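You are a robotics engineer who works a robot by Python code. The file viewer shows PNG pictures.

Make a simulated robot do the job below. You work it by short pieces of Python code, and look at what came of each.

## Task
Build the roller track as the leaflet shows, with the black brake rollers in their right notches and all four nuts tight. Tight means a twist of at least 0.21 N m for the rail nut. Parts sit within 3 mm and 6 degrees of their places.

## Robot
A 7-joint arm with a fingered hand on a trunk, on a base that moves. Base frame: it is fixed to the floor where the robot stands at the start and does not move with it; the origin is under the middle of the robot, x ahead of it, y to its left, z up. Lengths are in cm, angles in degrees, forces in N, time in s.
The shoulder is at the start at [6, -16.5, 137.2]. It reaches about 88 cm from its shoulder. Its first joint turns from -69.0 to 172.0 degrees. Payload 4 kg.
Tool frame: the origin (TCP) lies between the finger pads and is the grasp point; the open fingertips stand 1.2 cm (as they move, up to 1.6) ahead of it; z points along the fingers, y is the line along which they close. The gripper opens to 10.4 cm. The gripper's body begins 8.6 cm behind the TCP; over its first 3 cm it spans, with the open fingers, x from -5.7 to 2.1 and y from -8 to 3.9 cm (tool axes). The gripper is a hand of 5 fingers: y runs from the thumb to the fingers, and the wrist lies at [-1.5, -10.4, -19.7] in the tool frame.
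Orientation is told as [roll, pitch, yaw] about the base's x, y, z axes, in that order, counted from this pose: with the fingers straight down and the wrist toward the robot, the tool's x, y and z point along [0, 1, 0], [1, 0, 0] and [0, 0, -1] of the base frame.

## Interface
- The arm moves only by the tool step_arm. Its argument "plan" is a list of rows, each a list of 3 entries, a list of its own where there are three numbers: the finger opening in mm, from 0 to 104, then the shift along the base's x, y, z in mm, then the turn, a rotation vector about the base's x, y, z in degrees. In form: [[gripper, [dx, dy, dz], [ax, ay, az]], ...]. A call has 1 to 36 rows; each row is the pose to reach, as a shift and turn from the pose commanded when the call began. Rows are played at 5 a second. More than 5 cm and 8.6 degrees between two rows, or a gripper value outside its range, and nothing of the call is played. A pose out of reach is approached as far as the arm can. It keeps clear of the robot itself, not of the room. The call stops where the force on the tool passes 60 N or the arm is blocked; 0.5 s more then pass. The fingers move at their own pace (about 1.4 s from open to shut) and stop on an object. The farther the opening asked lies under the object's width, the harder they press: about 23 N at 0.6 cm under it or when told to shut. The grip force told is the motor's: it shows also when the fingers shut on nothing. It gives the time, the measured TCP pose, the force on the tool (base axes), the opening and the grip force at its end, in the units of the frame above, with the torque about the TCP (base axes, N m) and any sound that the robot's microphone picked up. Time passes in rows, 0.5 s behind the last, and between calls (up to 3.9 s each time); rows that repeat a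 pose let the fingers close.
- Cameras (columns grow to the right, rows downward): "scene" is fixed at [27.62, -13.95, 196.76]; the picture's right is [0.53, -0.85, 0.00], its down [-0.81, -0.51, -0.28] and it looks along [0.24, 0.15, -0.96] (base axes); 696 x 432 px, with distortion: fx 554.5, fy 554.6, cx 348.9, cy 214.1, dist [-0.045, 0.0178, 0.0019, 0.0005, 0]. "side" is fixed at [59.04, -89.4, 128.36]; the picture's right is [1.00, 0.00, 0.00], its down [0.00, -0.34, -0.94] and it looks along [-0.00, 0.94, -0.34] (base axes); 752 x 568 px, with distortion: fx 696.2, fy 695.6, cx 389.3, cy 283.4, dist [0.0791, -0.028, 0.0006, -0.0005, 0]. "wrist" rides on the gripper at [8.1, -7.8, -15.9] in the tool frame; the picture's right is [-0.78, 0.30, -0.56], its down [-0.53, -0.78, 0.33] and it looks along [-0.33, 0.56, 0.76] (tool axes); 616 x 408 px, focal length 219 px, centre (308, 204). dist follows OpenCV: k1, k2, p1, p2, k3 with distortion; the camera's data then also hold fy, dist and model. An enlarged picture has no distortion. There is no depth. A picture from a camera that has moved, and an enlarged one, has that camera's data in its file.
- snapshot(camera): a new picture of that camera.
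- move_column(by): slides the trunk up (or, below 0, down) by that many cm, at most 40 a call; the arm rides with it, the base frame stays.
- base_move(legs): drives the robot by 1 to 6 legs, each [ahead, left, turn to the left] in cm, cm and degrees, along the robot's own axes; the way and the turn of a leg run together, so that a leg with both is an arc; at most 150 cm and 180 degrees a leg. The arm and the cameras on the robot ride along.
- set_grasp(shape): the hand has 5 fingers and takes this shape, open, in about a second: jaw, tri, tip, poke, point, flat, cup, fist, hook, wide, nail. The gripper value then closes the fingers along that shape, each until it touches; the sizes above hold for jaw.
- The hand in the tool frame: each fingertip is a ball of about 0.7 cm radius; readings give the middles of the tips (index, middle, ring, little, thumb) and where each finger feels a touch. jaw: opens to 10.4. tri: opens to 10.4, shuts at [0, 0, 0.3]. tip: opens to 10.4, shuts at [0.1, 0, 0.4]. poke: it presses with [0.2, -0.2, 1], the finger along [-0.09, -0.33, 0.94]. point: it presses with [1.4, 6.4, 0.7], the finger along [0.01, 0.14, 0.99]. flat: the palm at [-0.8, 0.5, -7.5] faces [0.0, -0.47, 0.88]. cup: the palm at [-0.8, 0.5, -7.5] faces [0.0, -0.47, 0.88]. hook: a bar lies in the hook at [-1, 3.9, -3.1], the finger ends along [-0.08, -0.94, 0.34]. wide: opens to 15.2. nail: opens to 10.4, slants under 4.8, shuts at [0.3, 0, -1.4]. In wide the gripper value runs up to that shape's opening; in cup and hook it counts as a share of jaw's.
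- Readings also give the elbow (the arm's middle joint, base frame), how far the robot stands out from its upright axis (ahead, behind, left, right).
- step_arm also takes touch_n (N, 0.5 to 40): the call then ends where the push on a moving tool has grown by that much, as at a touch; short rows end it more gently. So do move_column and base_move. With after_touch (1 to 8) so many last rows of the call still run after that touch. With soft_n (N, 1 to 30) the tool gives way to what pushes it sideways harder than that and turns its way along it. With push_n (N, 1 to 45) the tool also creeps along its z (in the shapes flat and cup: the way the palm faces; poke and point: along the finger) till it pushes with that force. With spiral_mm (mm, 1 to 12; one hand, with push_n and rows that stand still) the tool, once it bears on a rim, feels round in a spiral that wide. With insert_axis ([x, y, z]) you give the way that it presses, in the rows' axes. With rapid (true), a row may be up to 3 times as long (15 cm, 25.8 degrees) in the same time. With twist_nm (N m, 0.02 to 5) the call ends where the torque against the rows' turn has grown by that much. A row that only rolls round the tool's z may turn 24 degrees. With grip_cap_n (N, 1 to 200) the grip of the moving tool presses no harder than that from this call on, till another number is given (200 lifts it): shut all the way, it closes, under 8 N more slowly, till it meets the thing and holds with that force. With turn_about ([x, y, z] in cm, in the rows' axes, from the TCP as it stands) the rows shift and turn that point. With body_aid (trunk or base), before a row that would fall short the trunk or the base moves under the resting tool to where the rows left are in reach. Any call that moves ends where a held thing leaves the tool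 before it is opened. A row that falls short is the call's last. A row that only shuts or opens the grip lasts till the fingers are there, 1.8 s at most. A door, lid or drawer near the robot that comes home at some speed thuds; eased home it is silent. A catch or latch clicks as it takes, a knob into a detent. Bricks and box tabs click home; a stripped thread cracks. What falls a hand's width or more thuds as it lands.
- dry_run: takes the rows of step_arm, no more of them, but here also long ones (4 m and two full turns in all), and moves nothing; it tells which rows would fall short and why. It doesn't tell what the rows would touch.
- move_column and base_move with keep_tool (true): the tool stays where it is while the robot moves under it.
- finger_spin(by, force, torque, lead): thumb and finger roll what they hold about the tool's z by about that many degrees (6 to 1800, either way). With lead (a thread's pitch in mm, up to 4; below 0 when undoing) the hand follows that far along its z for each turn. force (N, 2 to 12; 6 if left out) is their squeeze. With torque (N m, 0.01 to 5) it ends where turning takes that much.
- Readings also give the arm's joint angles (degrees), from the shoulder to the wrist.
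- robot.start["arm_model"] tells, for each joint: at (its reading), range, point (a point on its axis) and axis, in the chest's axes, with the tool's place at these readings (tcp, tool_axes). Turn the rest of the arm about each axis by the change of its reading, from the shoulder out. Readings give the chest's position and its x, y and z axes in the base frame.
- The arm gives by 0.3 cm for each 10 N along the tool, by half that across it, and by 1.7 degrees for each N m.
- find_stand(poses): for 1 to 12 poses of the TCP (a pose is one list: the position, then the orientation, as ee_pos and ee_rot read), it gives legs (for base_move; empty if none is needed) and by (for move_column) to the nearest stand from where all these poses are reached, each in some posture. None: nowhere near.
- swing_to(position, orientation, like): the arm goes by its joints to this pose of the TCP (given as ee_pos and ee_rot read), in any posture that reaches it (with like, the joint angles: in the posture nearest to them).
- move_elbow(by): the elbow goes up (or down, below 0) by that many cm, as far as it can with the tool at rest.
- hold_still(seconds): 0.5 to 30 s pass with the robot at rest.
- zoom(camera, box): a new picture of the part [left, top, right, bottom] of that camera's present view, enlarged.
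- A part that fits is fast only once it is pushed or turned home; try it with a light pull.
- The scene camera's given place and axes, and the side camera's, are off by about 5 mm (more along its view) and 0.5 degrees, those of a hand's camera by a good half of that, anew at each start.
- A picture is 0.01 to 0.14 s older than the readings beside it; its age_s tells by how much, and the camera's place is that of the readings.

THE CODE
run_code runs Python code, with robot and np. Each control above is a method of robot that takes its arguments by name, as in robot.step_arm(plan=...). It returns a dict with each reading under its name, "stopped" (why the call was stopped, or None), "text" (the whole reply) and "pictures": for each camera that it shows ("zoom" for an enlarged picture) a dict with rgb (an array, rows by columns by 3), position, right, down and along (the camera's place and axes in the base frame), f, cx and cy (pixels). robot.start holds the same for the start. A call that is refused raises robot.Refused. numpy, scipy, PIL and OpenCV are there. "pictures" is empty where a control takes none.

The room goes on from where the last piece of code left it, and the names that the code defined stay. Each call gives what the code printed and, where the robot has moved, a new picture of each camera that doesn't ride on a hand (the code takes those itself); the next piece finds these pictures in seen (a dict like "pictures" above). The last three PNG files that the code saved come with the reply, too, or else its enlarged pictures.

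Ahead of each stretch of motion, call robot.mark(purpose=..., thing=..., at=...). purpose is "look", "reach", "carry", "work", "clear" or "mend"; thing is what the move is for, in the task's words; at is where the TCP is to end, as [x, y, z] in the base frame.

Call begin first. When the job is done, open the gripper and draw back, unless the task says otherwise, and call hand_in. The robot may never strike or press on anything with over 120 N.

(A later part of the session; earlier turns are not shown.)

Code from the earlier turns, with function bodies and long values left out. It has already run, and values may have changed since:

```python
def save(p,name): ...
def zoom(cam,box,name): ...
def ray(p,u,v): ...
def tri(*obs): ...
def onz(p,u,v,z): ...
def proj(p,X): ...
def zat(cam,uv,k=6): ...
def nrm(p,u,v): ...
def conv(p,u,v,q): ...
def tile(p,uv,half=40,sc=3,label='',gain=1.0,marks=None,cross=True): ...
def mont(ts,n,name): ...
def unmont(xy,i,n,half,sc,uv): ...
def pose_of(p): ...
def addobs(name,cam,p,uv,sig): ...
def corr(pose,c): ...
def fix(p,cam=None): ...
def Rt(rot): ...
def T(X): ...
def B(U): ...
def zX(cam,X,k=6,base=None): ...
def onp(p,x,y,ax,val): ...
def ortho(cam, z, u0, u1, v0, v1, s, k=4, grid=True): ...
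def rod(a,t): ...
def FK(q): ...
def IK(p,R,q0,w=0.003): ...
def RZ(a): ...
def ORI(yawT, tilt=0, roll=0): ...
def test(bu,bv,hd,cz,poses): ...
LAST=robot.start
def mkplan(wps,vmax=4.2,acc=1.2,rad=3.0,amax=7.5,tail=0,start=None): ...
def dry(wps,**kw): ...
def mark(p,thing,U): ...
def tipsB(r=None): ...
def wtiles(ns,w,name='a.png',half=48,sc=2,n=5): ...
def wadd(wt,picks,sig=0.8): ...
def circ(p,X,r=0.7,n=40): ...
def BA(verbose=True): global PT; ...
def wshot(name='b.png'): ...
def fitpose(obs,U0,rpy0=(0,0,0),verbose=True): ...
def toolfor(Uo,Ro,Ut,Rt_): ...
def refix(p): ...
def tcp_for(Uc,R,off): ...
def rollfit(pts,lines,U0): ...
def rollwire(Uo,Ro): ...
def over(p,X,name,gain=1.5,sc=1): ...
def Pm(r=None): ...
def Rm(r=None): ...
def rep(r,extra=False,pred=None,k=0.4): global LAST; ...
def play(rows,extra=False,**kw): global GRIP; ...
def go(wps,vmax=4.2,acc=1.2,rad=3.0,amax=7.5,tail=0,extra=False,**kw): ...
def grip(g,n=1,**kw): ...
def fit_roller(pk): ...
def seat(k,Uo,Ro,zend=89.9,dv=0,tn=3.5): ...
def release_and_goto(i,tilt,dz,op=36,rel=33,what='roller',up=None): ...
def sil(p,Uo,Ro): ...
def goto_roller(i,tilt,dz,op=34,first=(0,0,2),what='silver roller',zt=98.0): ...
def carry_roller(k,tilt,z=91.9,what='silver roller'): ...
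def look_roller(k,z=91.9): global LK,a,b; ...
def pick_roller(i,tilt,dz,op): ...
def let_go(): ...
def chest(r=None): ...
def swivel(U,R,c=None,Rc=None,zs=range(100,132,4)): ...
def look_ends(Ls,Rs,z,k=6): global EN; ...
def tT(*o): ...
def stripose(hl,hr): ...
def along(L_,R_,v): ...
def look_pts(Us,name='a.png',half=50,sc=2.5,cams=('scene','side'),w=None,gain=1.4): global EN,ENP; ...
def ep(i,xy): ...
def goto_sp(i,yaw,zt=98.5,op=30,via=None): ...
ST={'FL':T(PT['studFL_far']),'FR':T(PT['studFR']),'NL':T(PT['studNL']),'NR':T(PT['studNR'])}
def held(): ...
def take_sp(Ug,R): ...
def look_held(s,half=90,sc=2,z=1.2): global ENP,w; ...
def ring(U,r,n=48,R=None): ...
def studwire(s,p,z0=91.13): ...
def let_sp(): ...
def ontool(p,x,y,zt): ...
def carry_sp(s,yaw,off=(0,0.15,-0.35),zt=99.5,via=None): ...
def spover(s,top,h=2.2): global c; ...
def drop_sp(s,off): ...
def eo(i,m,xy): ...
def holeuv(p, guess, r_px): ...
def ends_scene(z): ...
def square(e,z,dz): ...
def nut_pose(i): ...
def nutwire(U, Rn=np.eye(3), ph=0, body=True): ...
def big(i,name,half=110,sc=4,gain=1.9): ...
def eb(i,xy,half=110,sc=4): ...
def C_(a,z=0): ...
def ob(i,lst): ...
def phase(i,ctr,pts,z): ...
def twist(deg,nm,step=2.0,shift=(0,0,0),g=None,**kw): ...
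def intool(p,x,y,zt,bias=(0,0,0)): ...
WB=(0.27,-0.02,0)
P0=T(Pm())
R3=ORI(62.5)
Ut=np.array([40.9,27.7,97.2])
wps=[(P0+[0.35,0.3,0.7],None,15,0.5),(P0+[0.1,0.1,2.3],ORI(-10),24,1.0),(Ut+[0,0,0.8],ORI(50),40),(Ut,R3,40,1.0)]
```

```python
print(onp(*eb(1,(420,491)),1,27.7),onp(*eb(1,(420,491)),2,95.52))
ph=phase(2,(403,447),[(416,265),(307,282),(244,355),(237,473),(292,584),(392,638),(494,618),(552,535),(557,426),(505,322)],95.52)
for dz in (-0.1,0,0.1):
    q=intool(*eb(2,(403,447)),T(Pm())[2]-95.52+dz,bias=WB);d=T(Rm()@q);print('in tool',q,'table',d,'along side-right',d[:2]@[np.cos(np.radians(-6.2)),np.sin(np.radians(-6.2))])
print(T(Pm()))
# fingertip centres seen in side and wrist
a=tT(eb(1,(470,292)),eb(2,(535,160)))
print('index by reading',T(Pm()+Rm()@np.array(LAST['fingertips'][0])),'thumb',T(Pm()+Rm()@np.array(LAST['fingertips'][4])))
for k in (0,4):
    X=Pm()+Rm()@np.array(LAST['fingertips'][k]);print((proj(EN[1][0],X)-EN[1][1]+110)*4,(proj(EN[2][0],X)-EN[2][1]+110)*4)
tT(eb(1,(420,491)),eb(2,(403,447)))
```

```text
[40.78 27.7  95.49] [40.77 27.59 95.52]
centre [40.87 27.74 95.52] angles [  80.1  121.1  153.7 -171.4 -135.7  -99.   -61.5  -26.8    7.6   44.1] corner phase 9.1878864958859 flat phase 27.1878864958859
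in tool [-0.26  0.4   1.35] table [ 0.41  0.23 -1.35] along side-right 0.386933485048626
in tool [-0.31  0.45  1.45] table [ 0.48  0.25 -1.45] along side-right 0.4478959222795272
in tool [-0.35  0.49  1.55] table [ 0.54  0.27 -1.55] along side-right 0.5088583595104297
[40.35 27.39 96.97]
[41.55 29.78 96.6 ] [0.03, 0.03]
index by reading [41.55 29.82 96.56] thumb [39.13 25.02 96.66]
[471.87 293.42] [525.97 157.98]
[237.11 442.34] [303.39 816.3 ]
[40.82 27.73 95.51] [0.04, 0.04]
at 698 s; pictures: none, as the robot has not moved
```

```python
Ut=np.array([40.92,27.66,95.47])
mark('mend','nut',Ut)
go([(Ut+[0,0,0.9],ORI(63.5),38),(Ut,ORI(63.5),36)],vmax=0.7,acc=0.5,rad=0.4,touch_n=4)
look_held('NL',half=110,sc=1.8,z=0.3)
big(1,'b.png');big(2,'c.png')
```

```text
t=698.9 T [40.85 27.61 95.47] rpyT [-0.2  0.2 63.3] F [-0.2  0.5  0.6] M [-0.02  0.01  0.02] open 3.69 grip 0.0 stop:
at 699 s; pictures: scene, side, a.png, b.png, c.png
```

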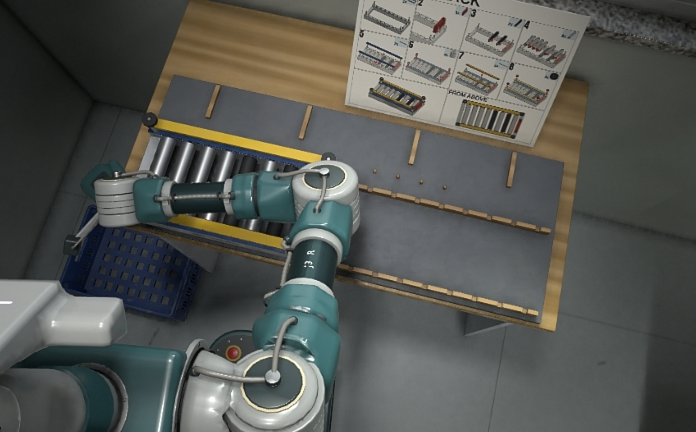

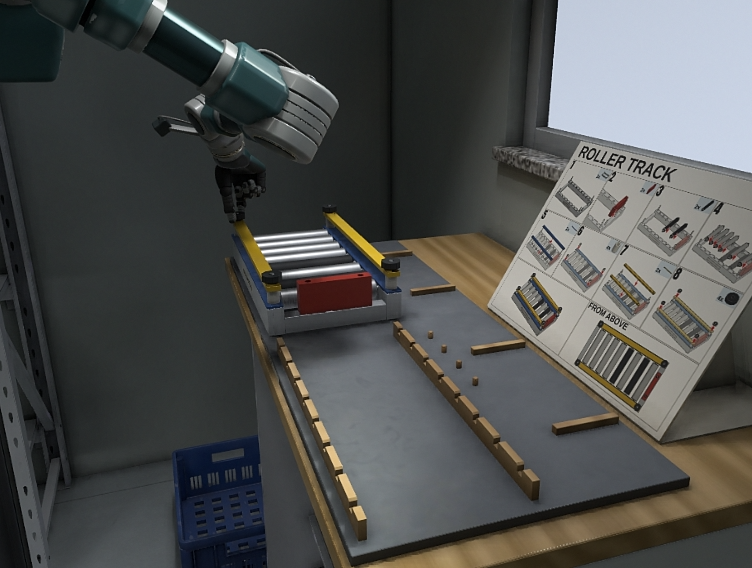

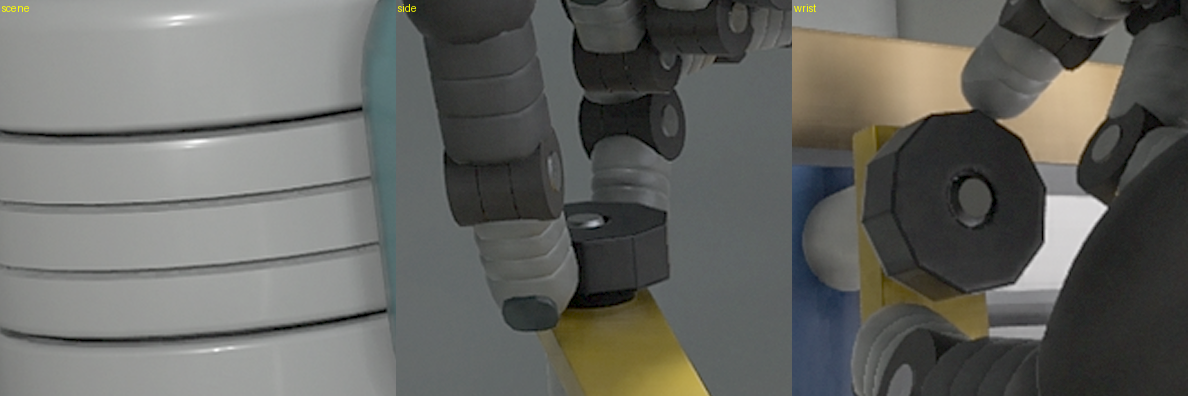

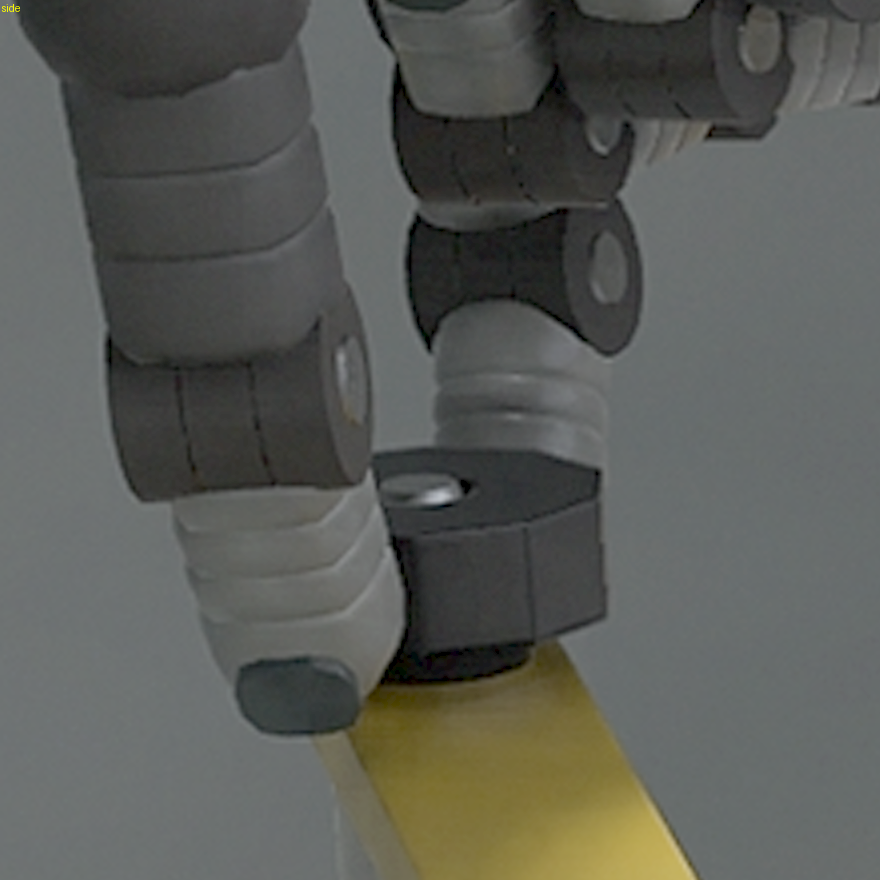

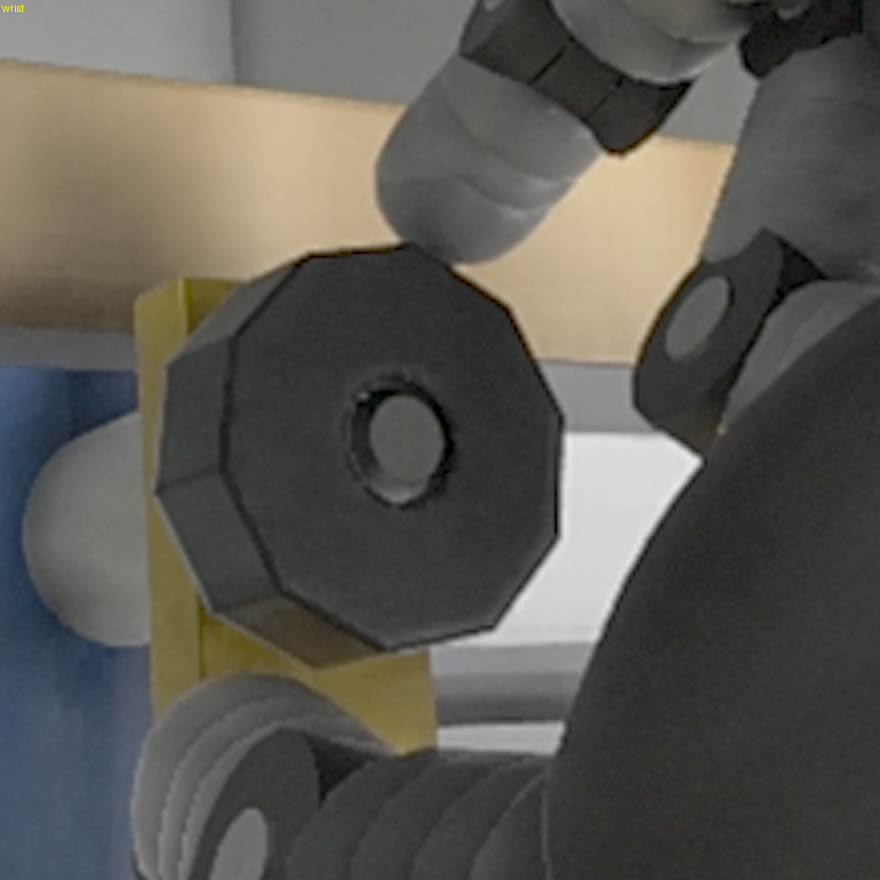

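```python
q=intool(*eb(2,(400,440)),T(Pm())[2]-95.52,bias=WB);print(q,T(Pm()))
s=Rm()@np.array([-0.13,0,0])*10
mark('work','nut',T(Pm()))
play([[34.,[float(x) for x in s],[0,0,0]],[15.,[float(x) for x in s],[0,0,0]]]+[[15.,[float(x) for x in s],[0,0,0]]]*4,grip_cap_n=22)
print(LAST['fingertips'])
look_held('NL',half=110,sc=1.8,z=0.3)
big(1,'b.png');big(2,'c.png')
```

```text
[-0.03  0.04 -0.05] [40.89 27.64 95.47]
t=701.1 T [41.06 27.46 95.46] rpyT [-0.2  0.2 63.2] F [ 0.5 -0.5  0.1] M [-0.02  0.01 -0.07] open 2.27 grip 21.8 stop: 
    {'touch': [[0.1, 1.4, 0.38], None, None, None, [0.0, -1.49, 0.25]]}
[[-0.03, 1.8, 0.47], [-0.84, -0.29, -5.78], [-2.46, -0.53, -6.46], [-3.62, -0.56, -7.01], [0.08, -1.88, 0.32]]
at 701 s; pictures: scene, side, a.png, b.png, c.png
```

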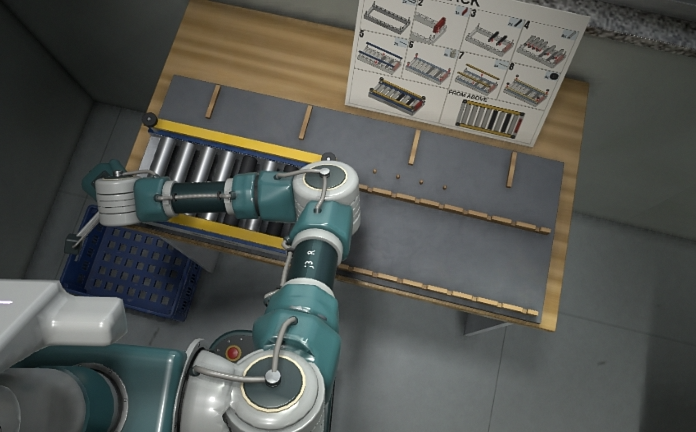

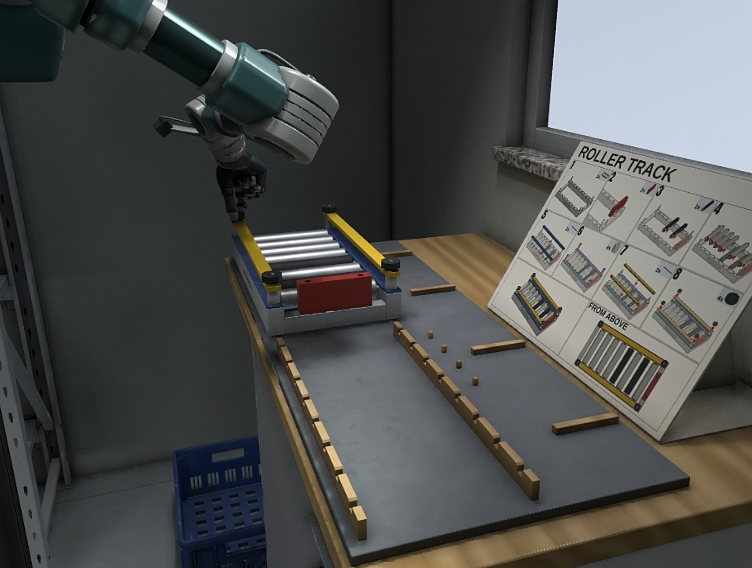

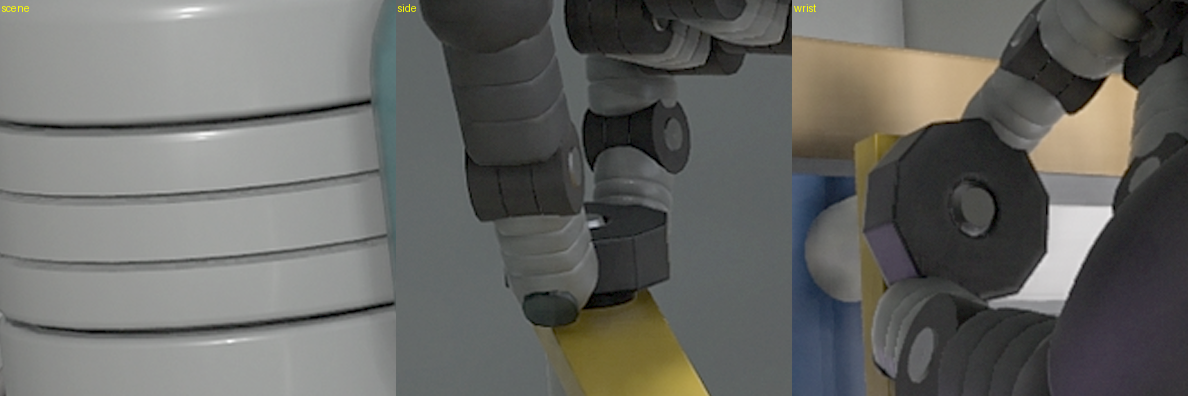

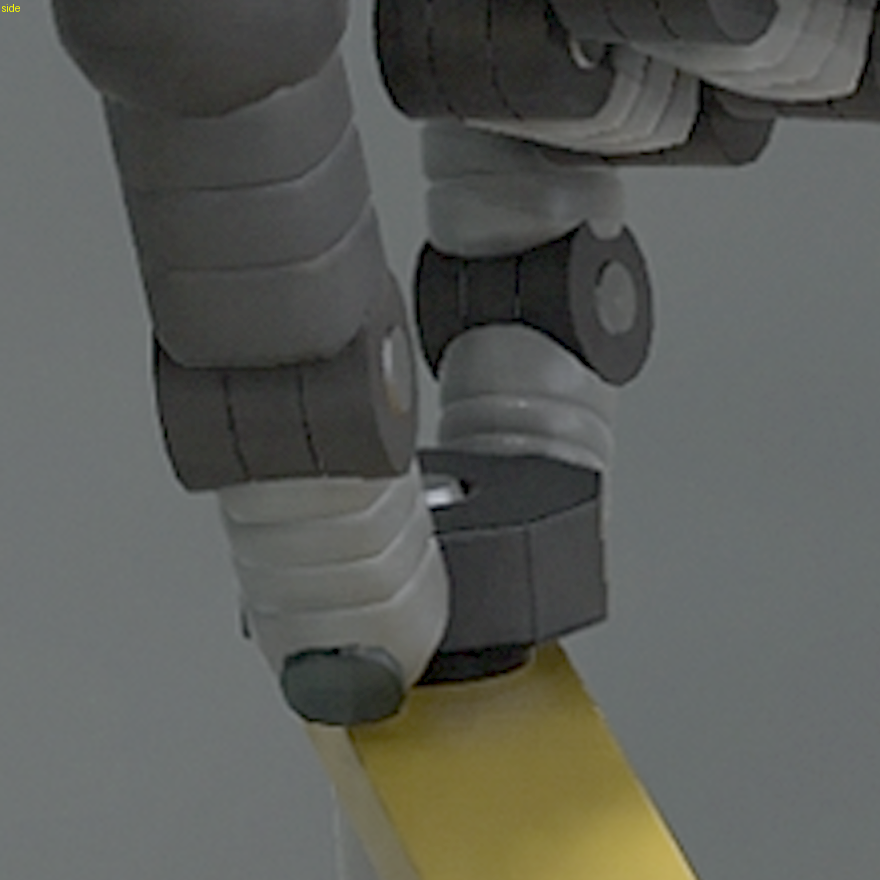

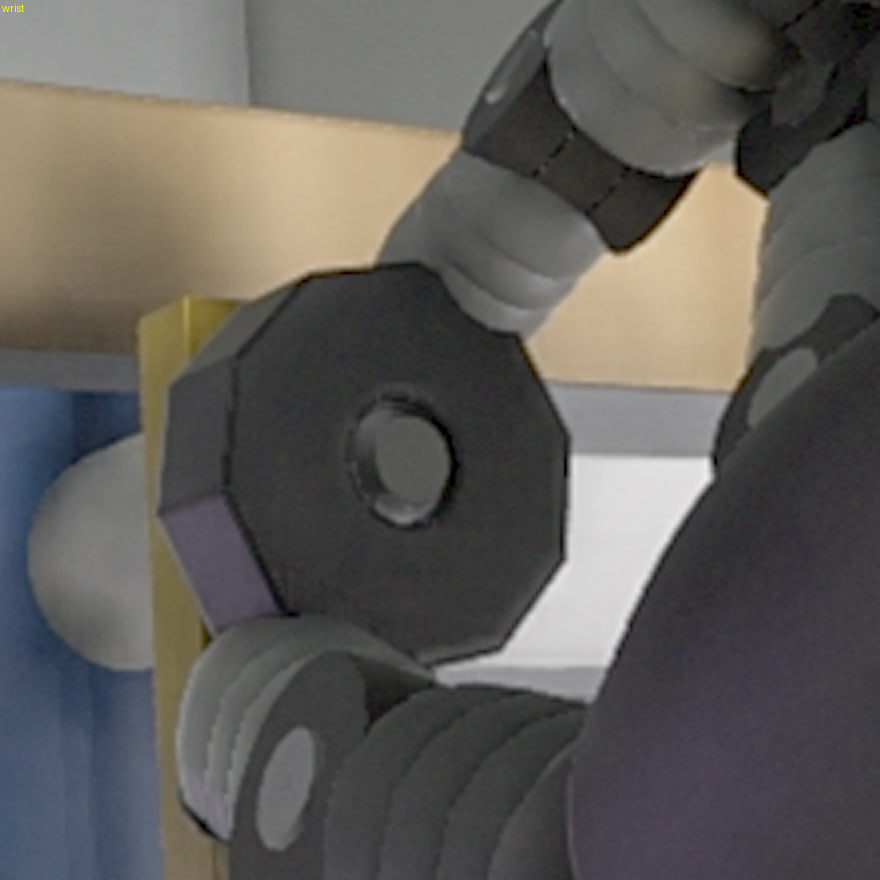

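```python
try:
    twist(26,0.3,step=2,touch_n=6)
except robot.Refused as e:
    print('refused',e);twist(22,0.3,step=2)
print(LAST['text'])
look_held('NL',half=110,sc=1.8,z=0.3)
big(1,'b.png');big(2,'c.png')
```

```text
t=704.8 T [41.01 27.64 95.44] rpyT [ 0.2 -0.1 38. ] F [1.5 0.4 0.5] M [ 0.01 -0.    0.28] open 2.13 grip 21.6 stop: 
    {'touch': [[0.01, 1.24, 0.4], None, None, None, [-0.03, -1.49, 0.3]]}
clock: 704.8
ee_pos: [29.79, 39.47, 95.44]
ee_rot: [0.2, -0.1, 57.0]
wrist_force: [1.3, 0.9, 0.5]
moment: [0.01, 0.0, 0.28]
opening: 2.13
finger_force: 21.6
shape: tip
fingertips: [[-0.01, 1.65, 0.44], [-0.84, -0.29, -5.78], [-2.46, -0.48, -6.61], [-3.7, -0.54, -7.18], [-0.13, -1.94, 0.25]]
touch: [[0.01, 1.24, 0.4], -, -, -, [-0.03, -1.49, 0.3]]
joint angles: [50.0, 1.9, -92.7, 100.2, 15.1, -80.0, 70.9]
elbow: [42.79, 2.68, 114.64]
joints allow a turn about the tool's z of: [60.0, -160.0]
trunk travel left (down, up): [-86.1, 4.9]
robot x, y, heading: [6.81, 1.96, 27.6]
stands out: [42.9, 24.0, 26.6, 24.0]
chest position: [7.26, 1.84, 136.74]
chest axes: [[0.8862, 0.4632, -0.0025], [-0.4632, 0.8862, 0.0003], [0.0023, 0.0009, 1.0]]
at 705 s; pictures: scene, side, a.png, b.png, c.png
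```

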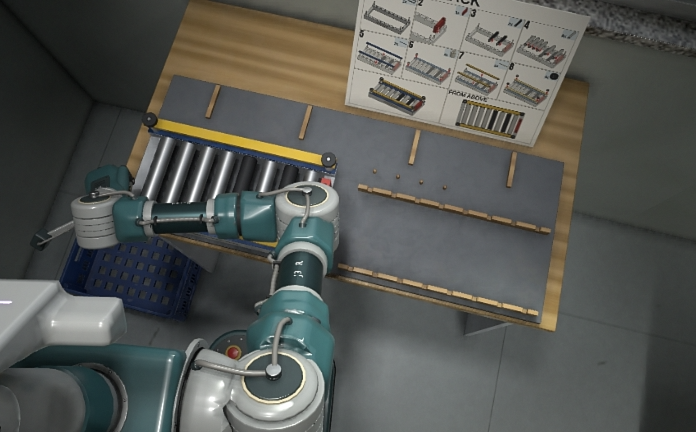

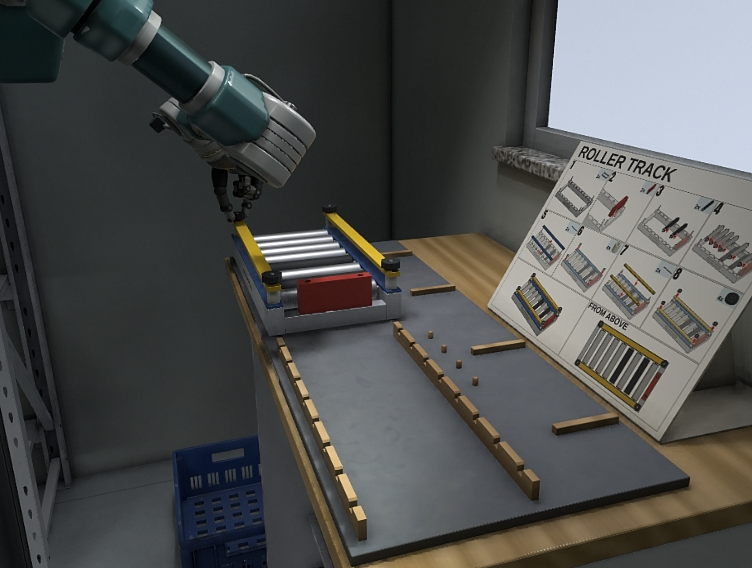

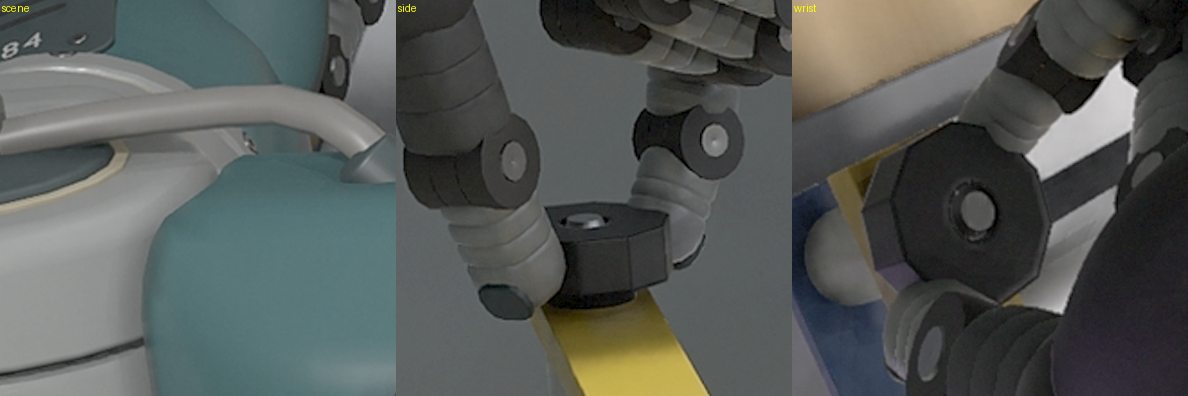

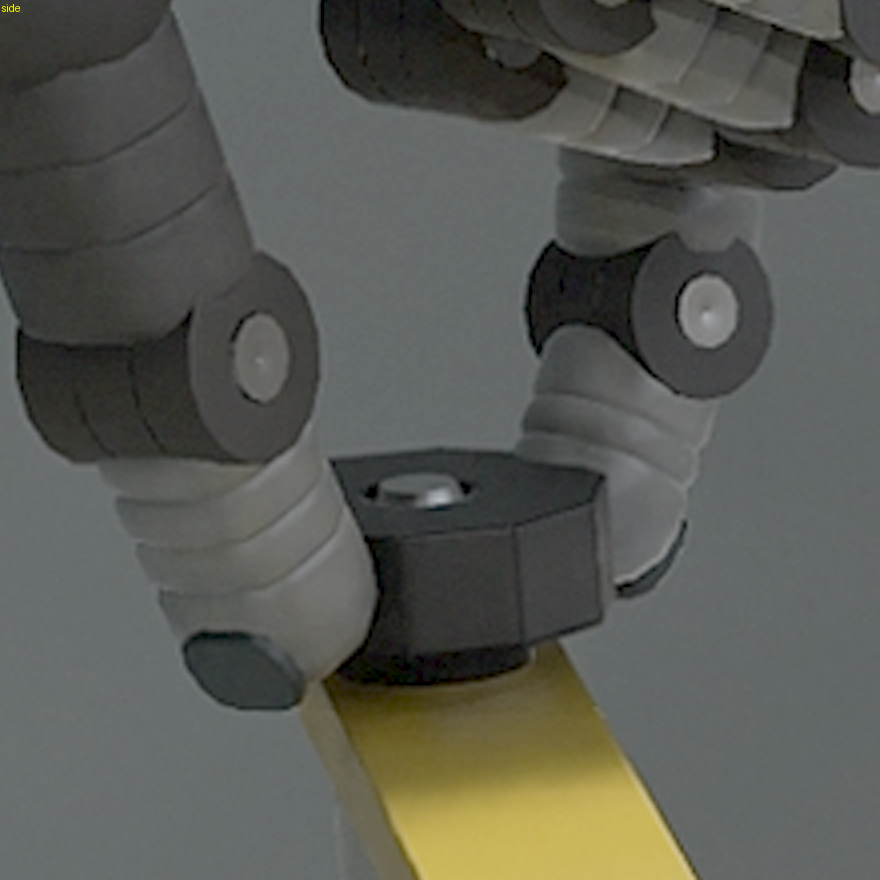

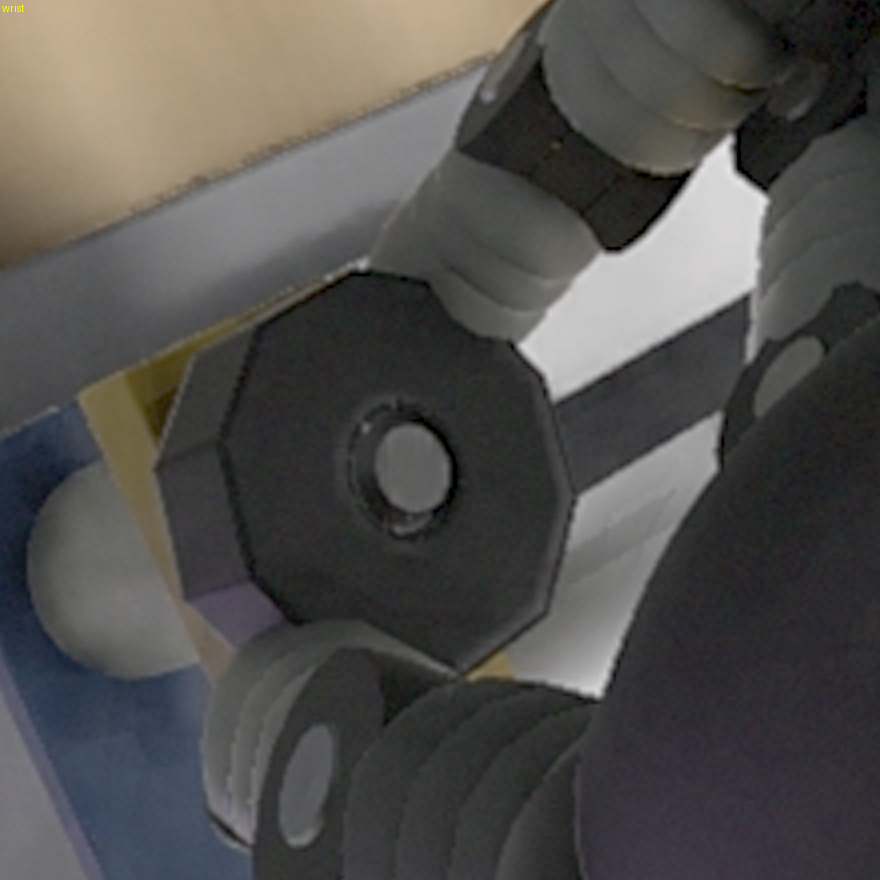

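```python
r=robot.hold_still(seconds=0.5);rep(r,pred=(Pm(),Rm()))
P0=T(Pm())
wps=[(P0+[0,0,2.5],None,40,1.0),([41,22,106],ORI(36),50),([38,-8,112],ORI(30),60),([36,-28,112],ORI(20),60)]
dry(wps,vmax=4.2,rad=6)
```

```text
t=705.3 T [41.03 27.57 95.45] rpyT [ 0.1  0.  37.9] F [ 1.5 -0.5  0.4] M [ 0.02 -0.02  0.21] open 2.16 grip 22.0 stop: 
    {'touch': [[0.08, 1.32, 0.35], None, None, None, [0.04, -1.48, 0.28]]}
20 would fall short: row 10, 11, 12, 13, 14, 15, 16, 17, 18, 19, 20 (row 10: joint 4 at its end (1 is at the shoulder); short by 1.2 cm and 0.0 degrees; the last pose is in reach with the trunk moved by -20.0 cm; with body_aid the robot looks for a place from which the rows are in reach)
fingertips at the last pose, as now bent (base frame): [[44.4, -13.6, 111.6], [43.4, -15.5, 117.8], [44.3, -17.0, 118.6], [45.0, -17.9, 119.1], [41.6, -15.9, 111.7]]
at 705 s; pictures: scene, side
```

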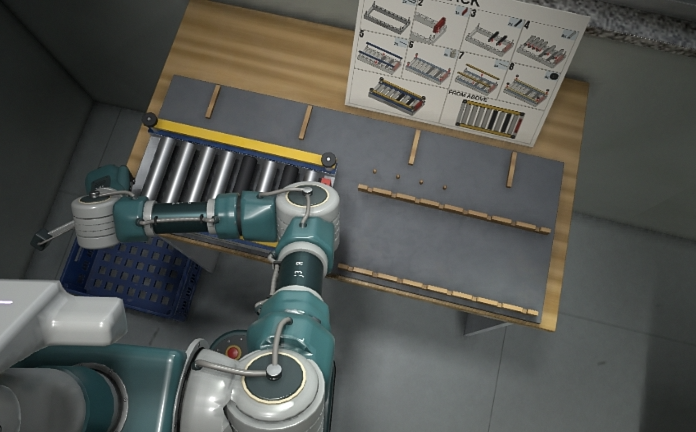

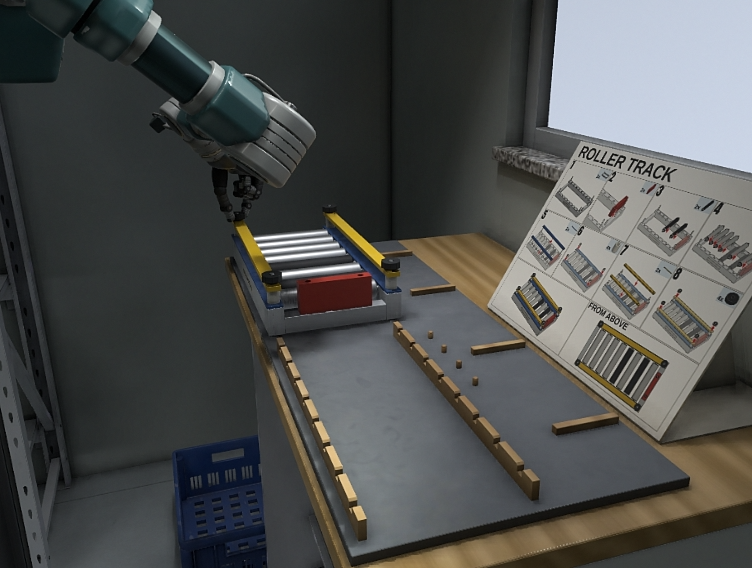

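```python
twist(6,0.1,step=1.5,touch_n=5)
print(LAST['fingertips'])
r=robot.hold_still(seconds=0.5);rep(r,pred=(Pm(),Rm()))
look_held('NL',half=110,sc=1.8,z=0.3)
big(1,'b.png');big(2,'c.png')
```

```text
t=706.9 T [41.   27.58 95.44] rpyT [ 0.2  0.1 31.9] F [ 1.4 -1.8  2. ] M [ 0.01 -0.03  0.35] open 2.18 grip 21.7 stop: 
    {'touch': [[0.13, 1.26, 0.37], None, None, None, [0.17, -1.5, 0.25]]}
[[0.14, 1.7, 0.41], [-0.84, -0.29, -5.78], [-2.46, -0.48, -6.61], [-3.7, -0.54, -7.18], [0.16, -1.9, 0.21]]
t=707.4 T [41.   27.58 95.44] rpyT [ 0.3  0.1 31.8] F [ 0.4 -1.4  0.6] M [-0.   -0.01  0.33] open 2.18 grip 22.2 stop: 
    {'touch': [[0.1, 1.42, 0.39], None, None, None, [0.2, -1.48, 0.29]]}
at 707 s; pictures: scene, side, a.png, b.png, c.png
```

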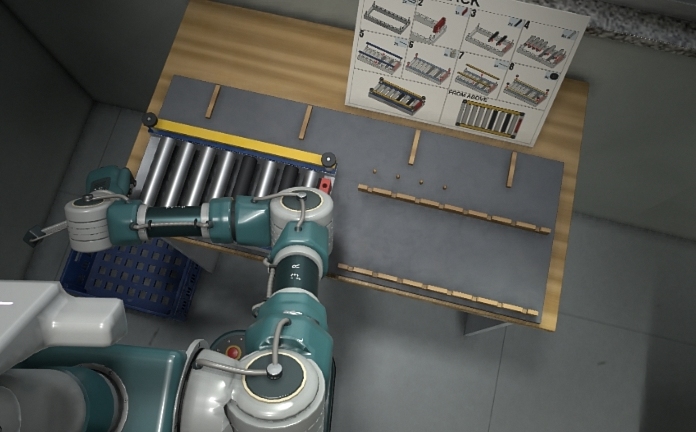

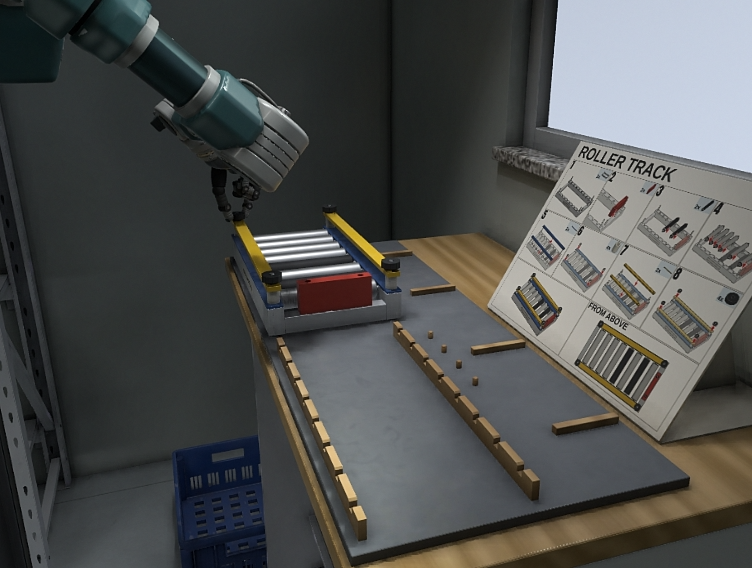

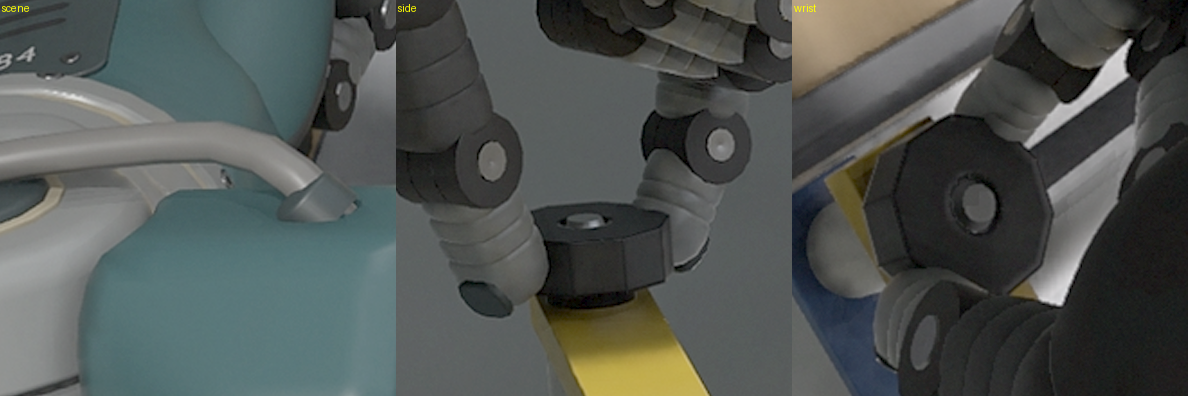

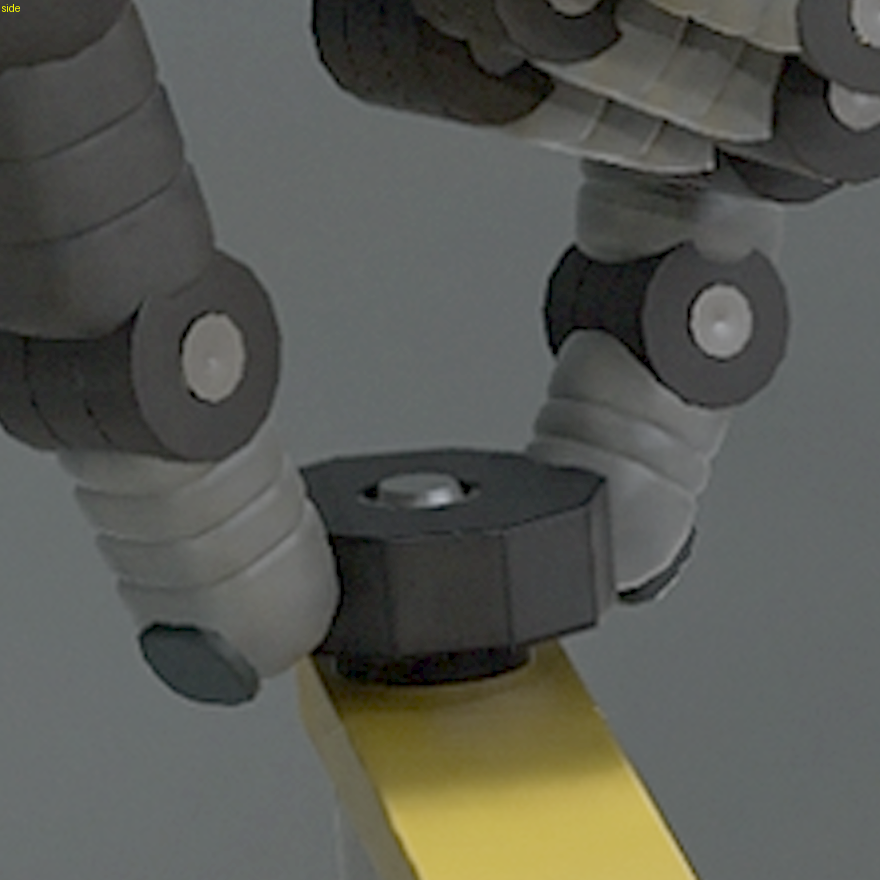

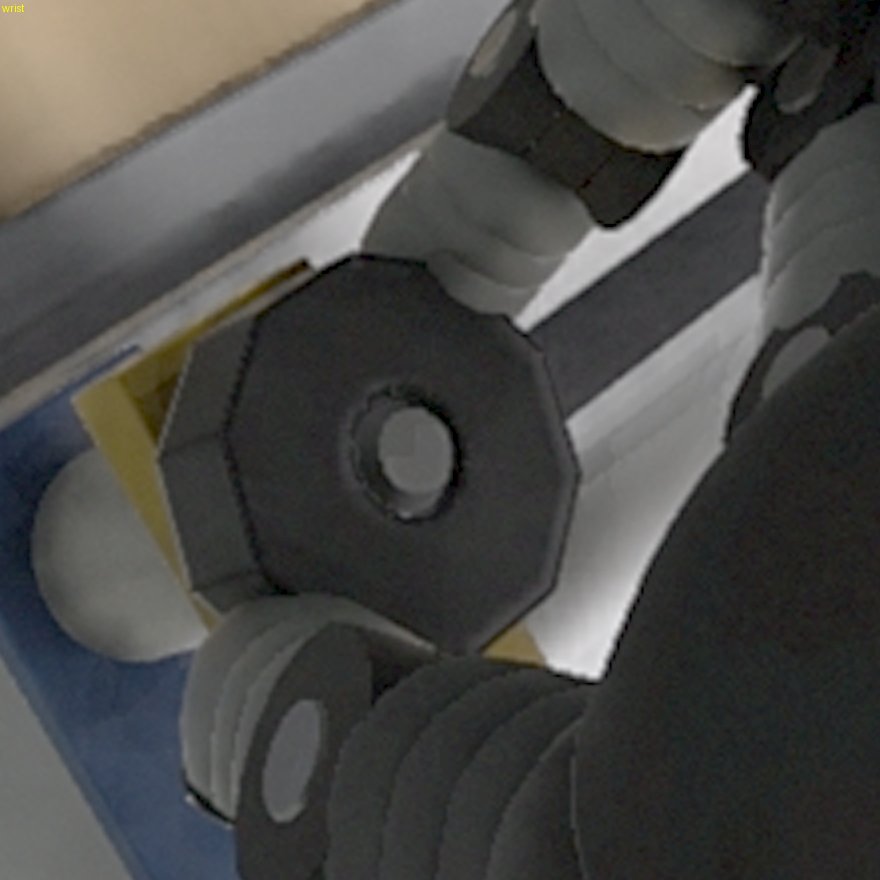

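```python
P0=T(Pm())
wps=[(P0+[0,0,2.5],None,40,1.0),([43,24,104],ORI(36),50),([50,-5,106],ORI(45),60),([48,-28,106],ORI(45),60)]
dry(wps,vmax=4.2,rad=6)
```

```text
20 every row is in reach
fingertips at the last pose, as now bent (base frame): [[55.2, -9.3, 105.6], [55.1, -11.5, 111.8], [56.5, -12.4, 112.7], [57.6, -12.9, 113.2], [53.6, -12.5, 105.7]]
at 707 s; pictures: scene, side
```

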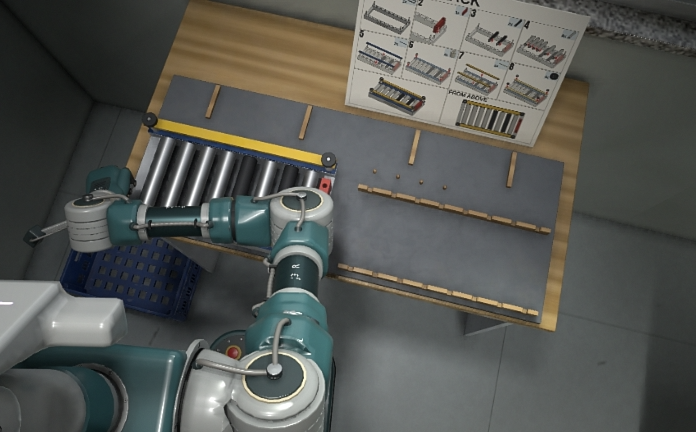

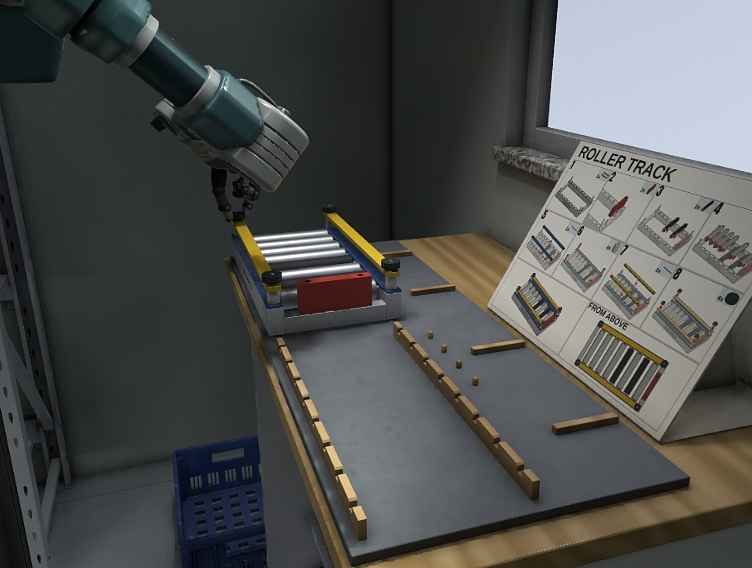

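```python
mark('clear','nut',[48,-28,107])
grip(38,1)
P0=T(Pm())
wps=[(P0+[0,0,2.5],None,40,1.0),([43,24,104],ORI(36),60),([50,-5,106.5],ORI(45),90),([48,-28,107],ORI(45),100)]
go(wps,vmax=4.2,rad=6,grip_cap_n=200)
ortho('scene',92.0,36,64,-15,33,26,4,grid=False).save('a.png')
save(zX('side',B([50,5,91]),3.2),'b.png')
p=robot.zoom(camera='scene',box=[430,80,550,155])['pictures']['zoom'];save(p,'c.png')
```

```text
t=708.9 T [40.97 27.61 95.47] rpyT [ 0.3  0.1 31.3] F [ 0.1 -0.6  0.2] M [-0.02 -0.02  0.01] open 3.91 grip 0.0 stop: 
t=714.1 T [ 47.74 -27.93 107.03] rpyT [-0.1  0.1 44.9] F [-0.2  0.1 -0.7] M [-0.   -0.03  0.03] open 9.72 grip 0.1 stop:
at 714 s; pictures: scene, side, a.png, b.png, c.png
```

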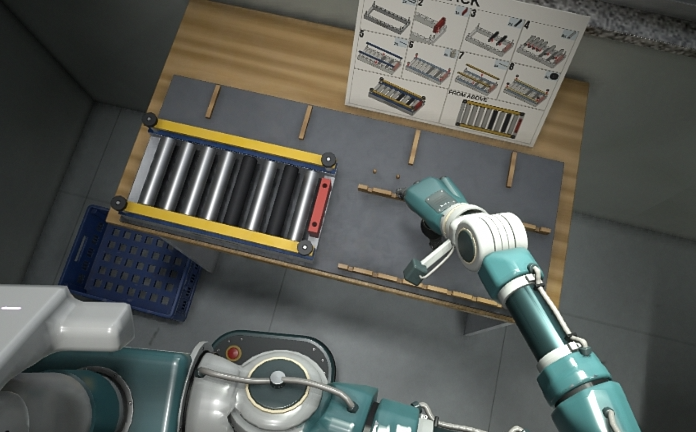

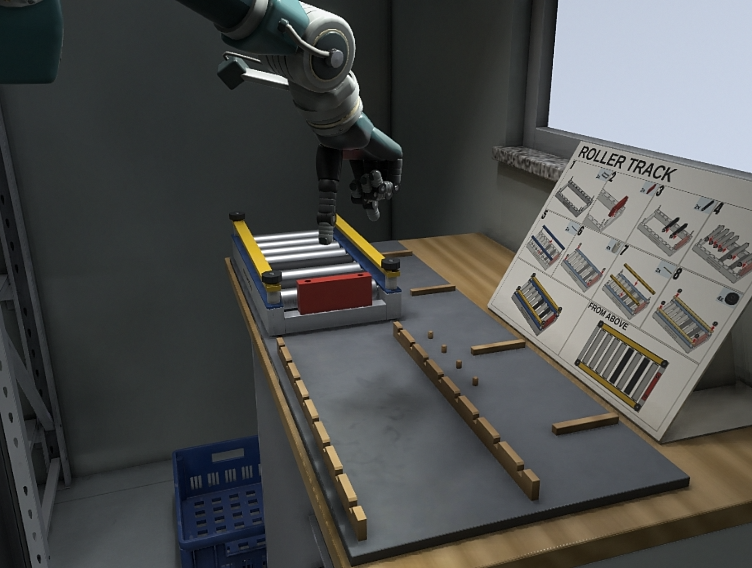

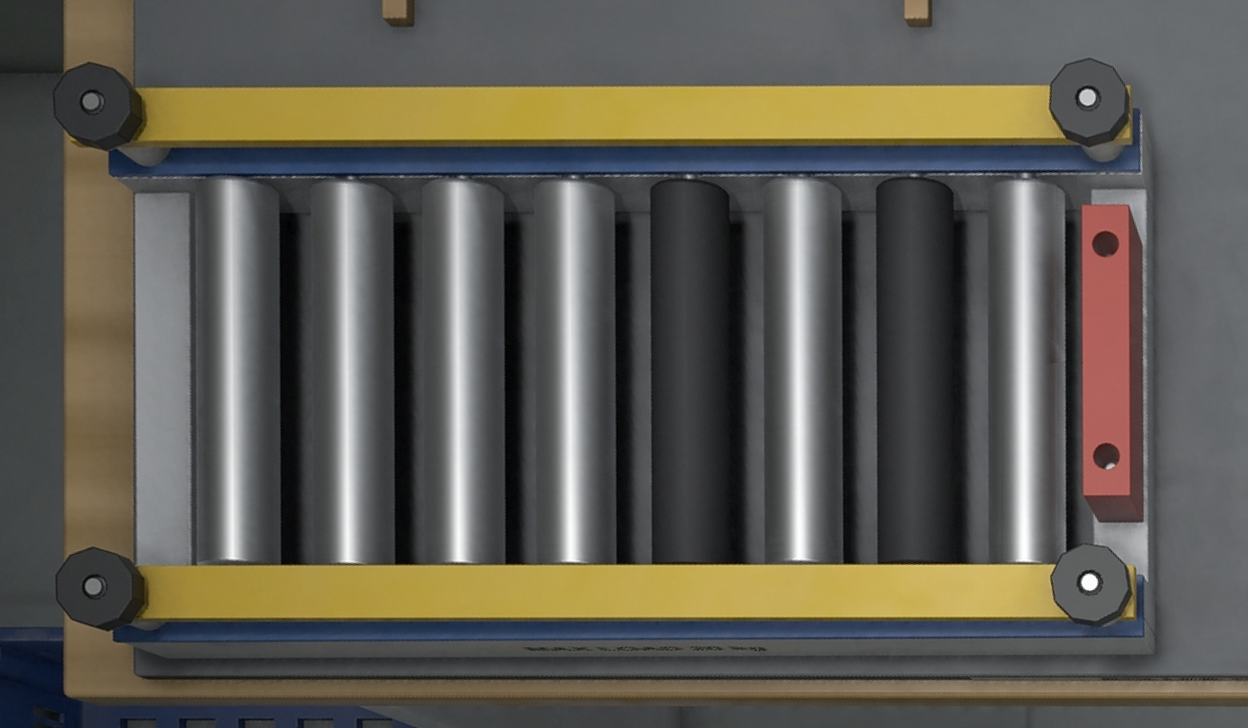

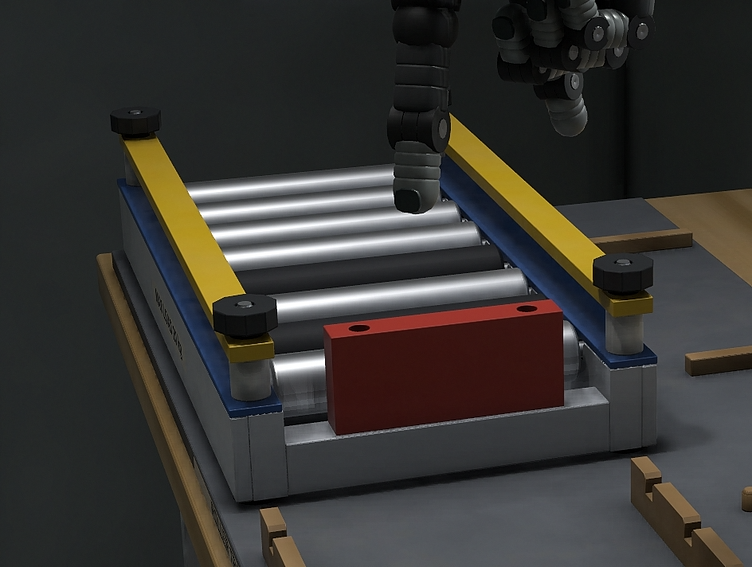

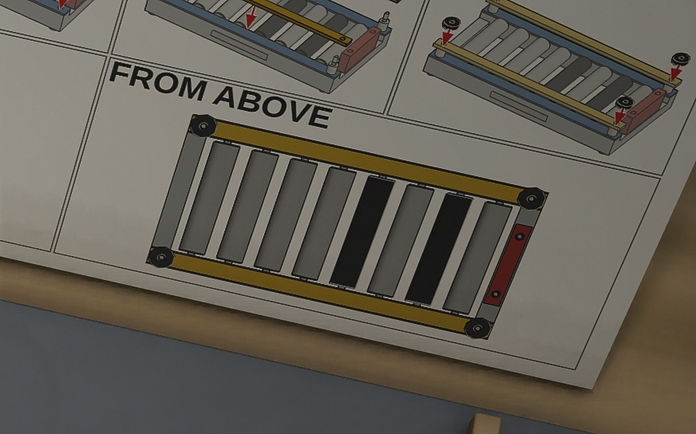

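```python
Us=[ST[s]+[0,0,-0.5] for s in ('FR','NR','FL','NL')]
look_pts(Us,half=75,sc=2,cams=('side','scene'),gain=1.8)
ENP=(4,75,2)
mont([tile(p,uv,75,2,p['cam'],1.9,cross=False) for p,uv in EN],4,'a.png')
save(zX('side',B([42,-9,92]),6),'b.png');save(zX('side',B([58,-9,92]),6),'c.png')
```

```text
at 714 s; pictures: a.png, b.png, c.png
```

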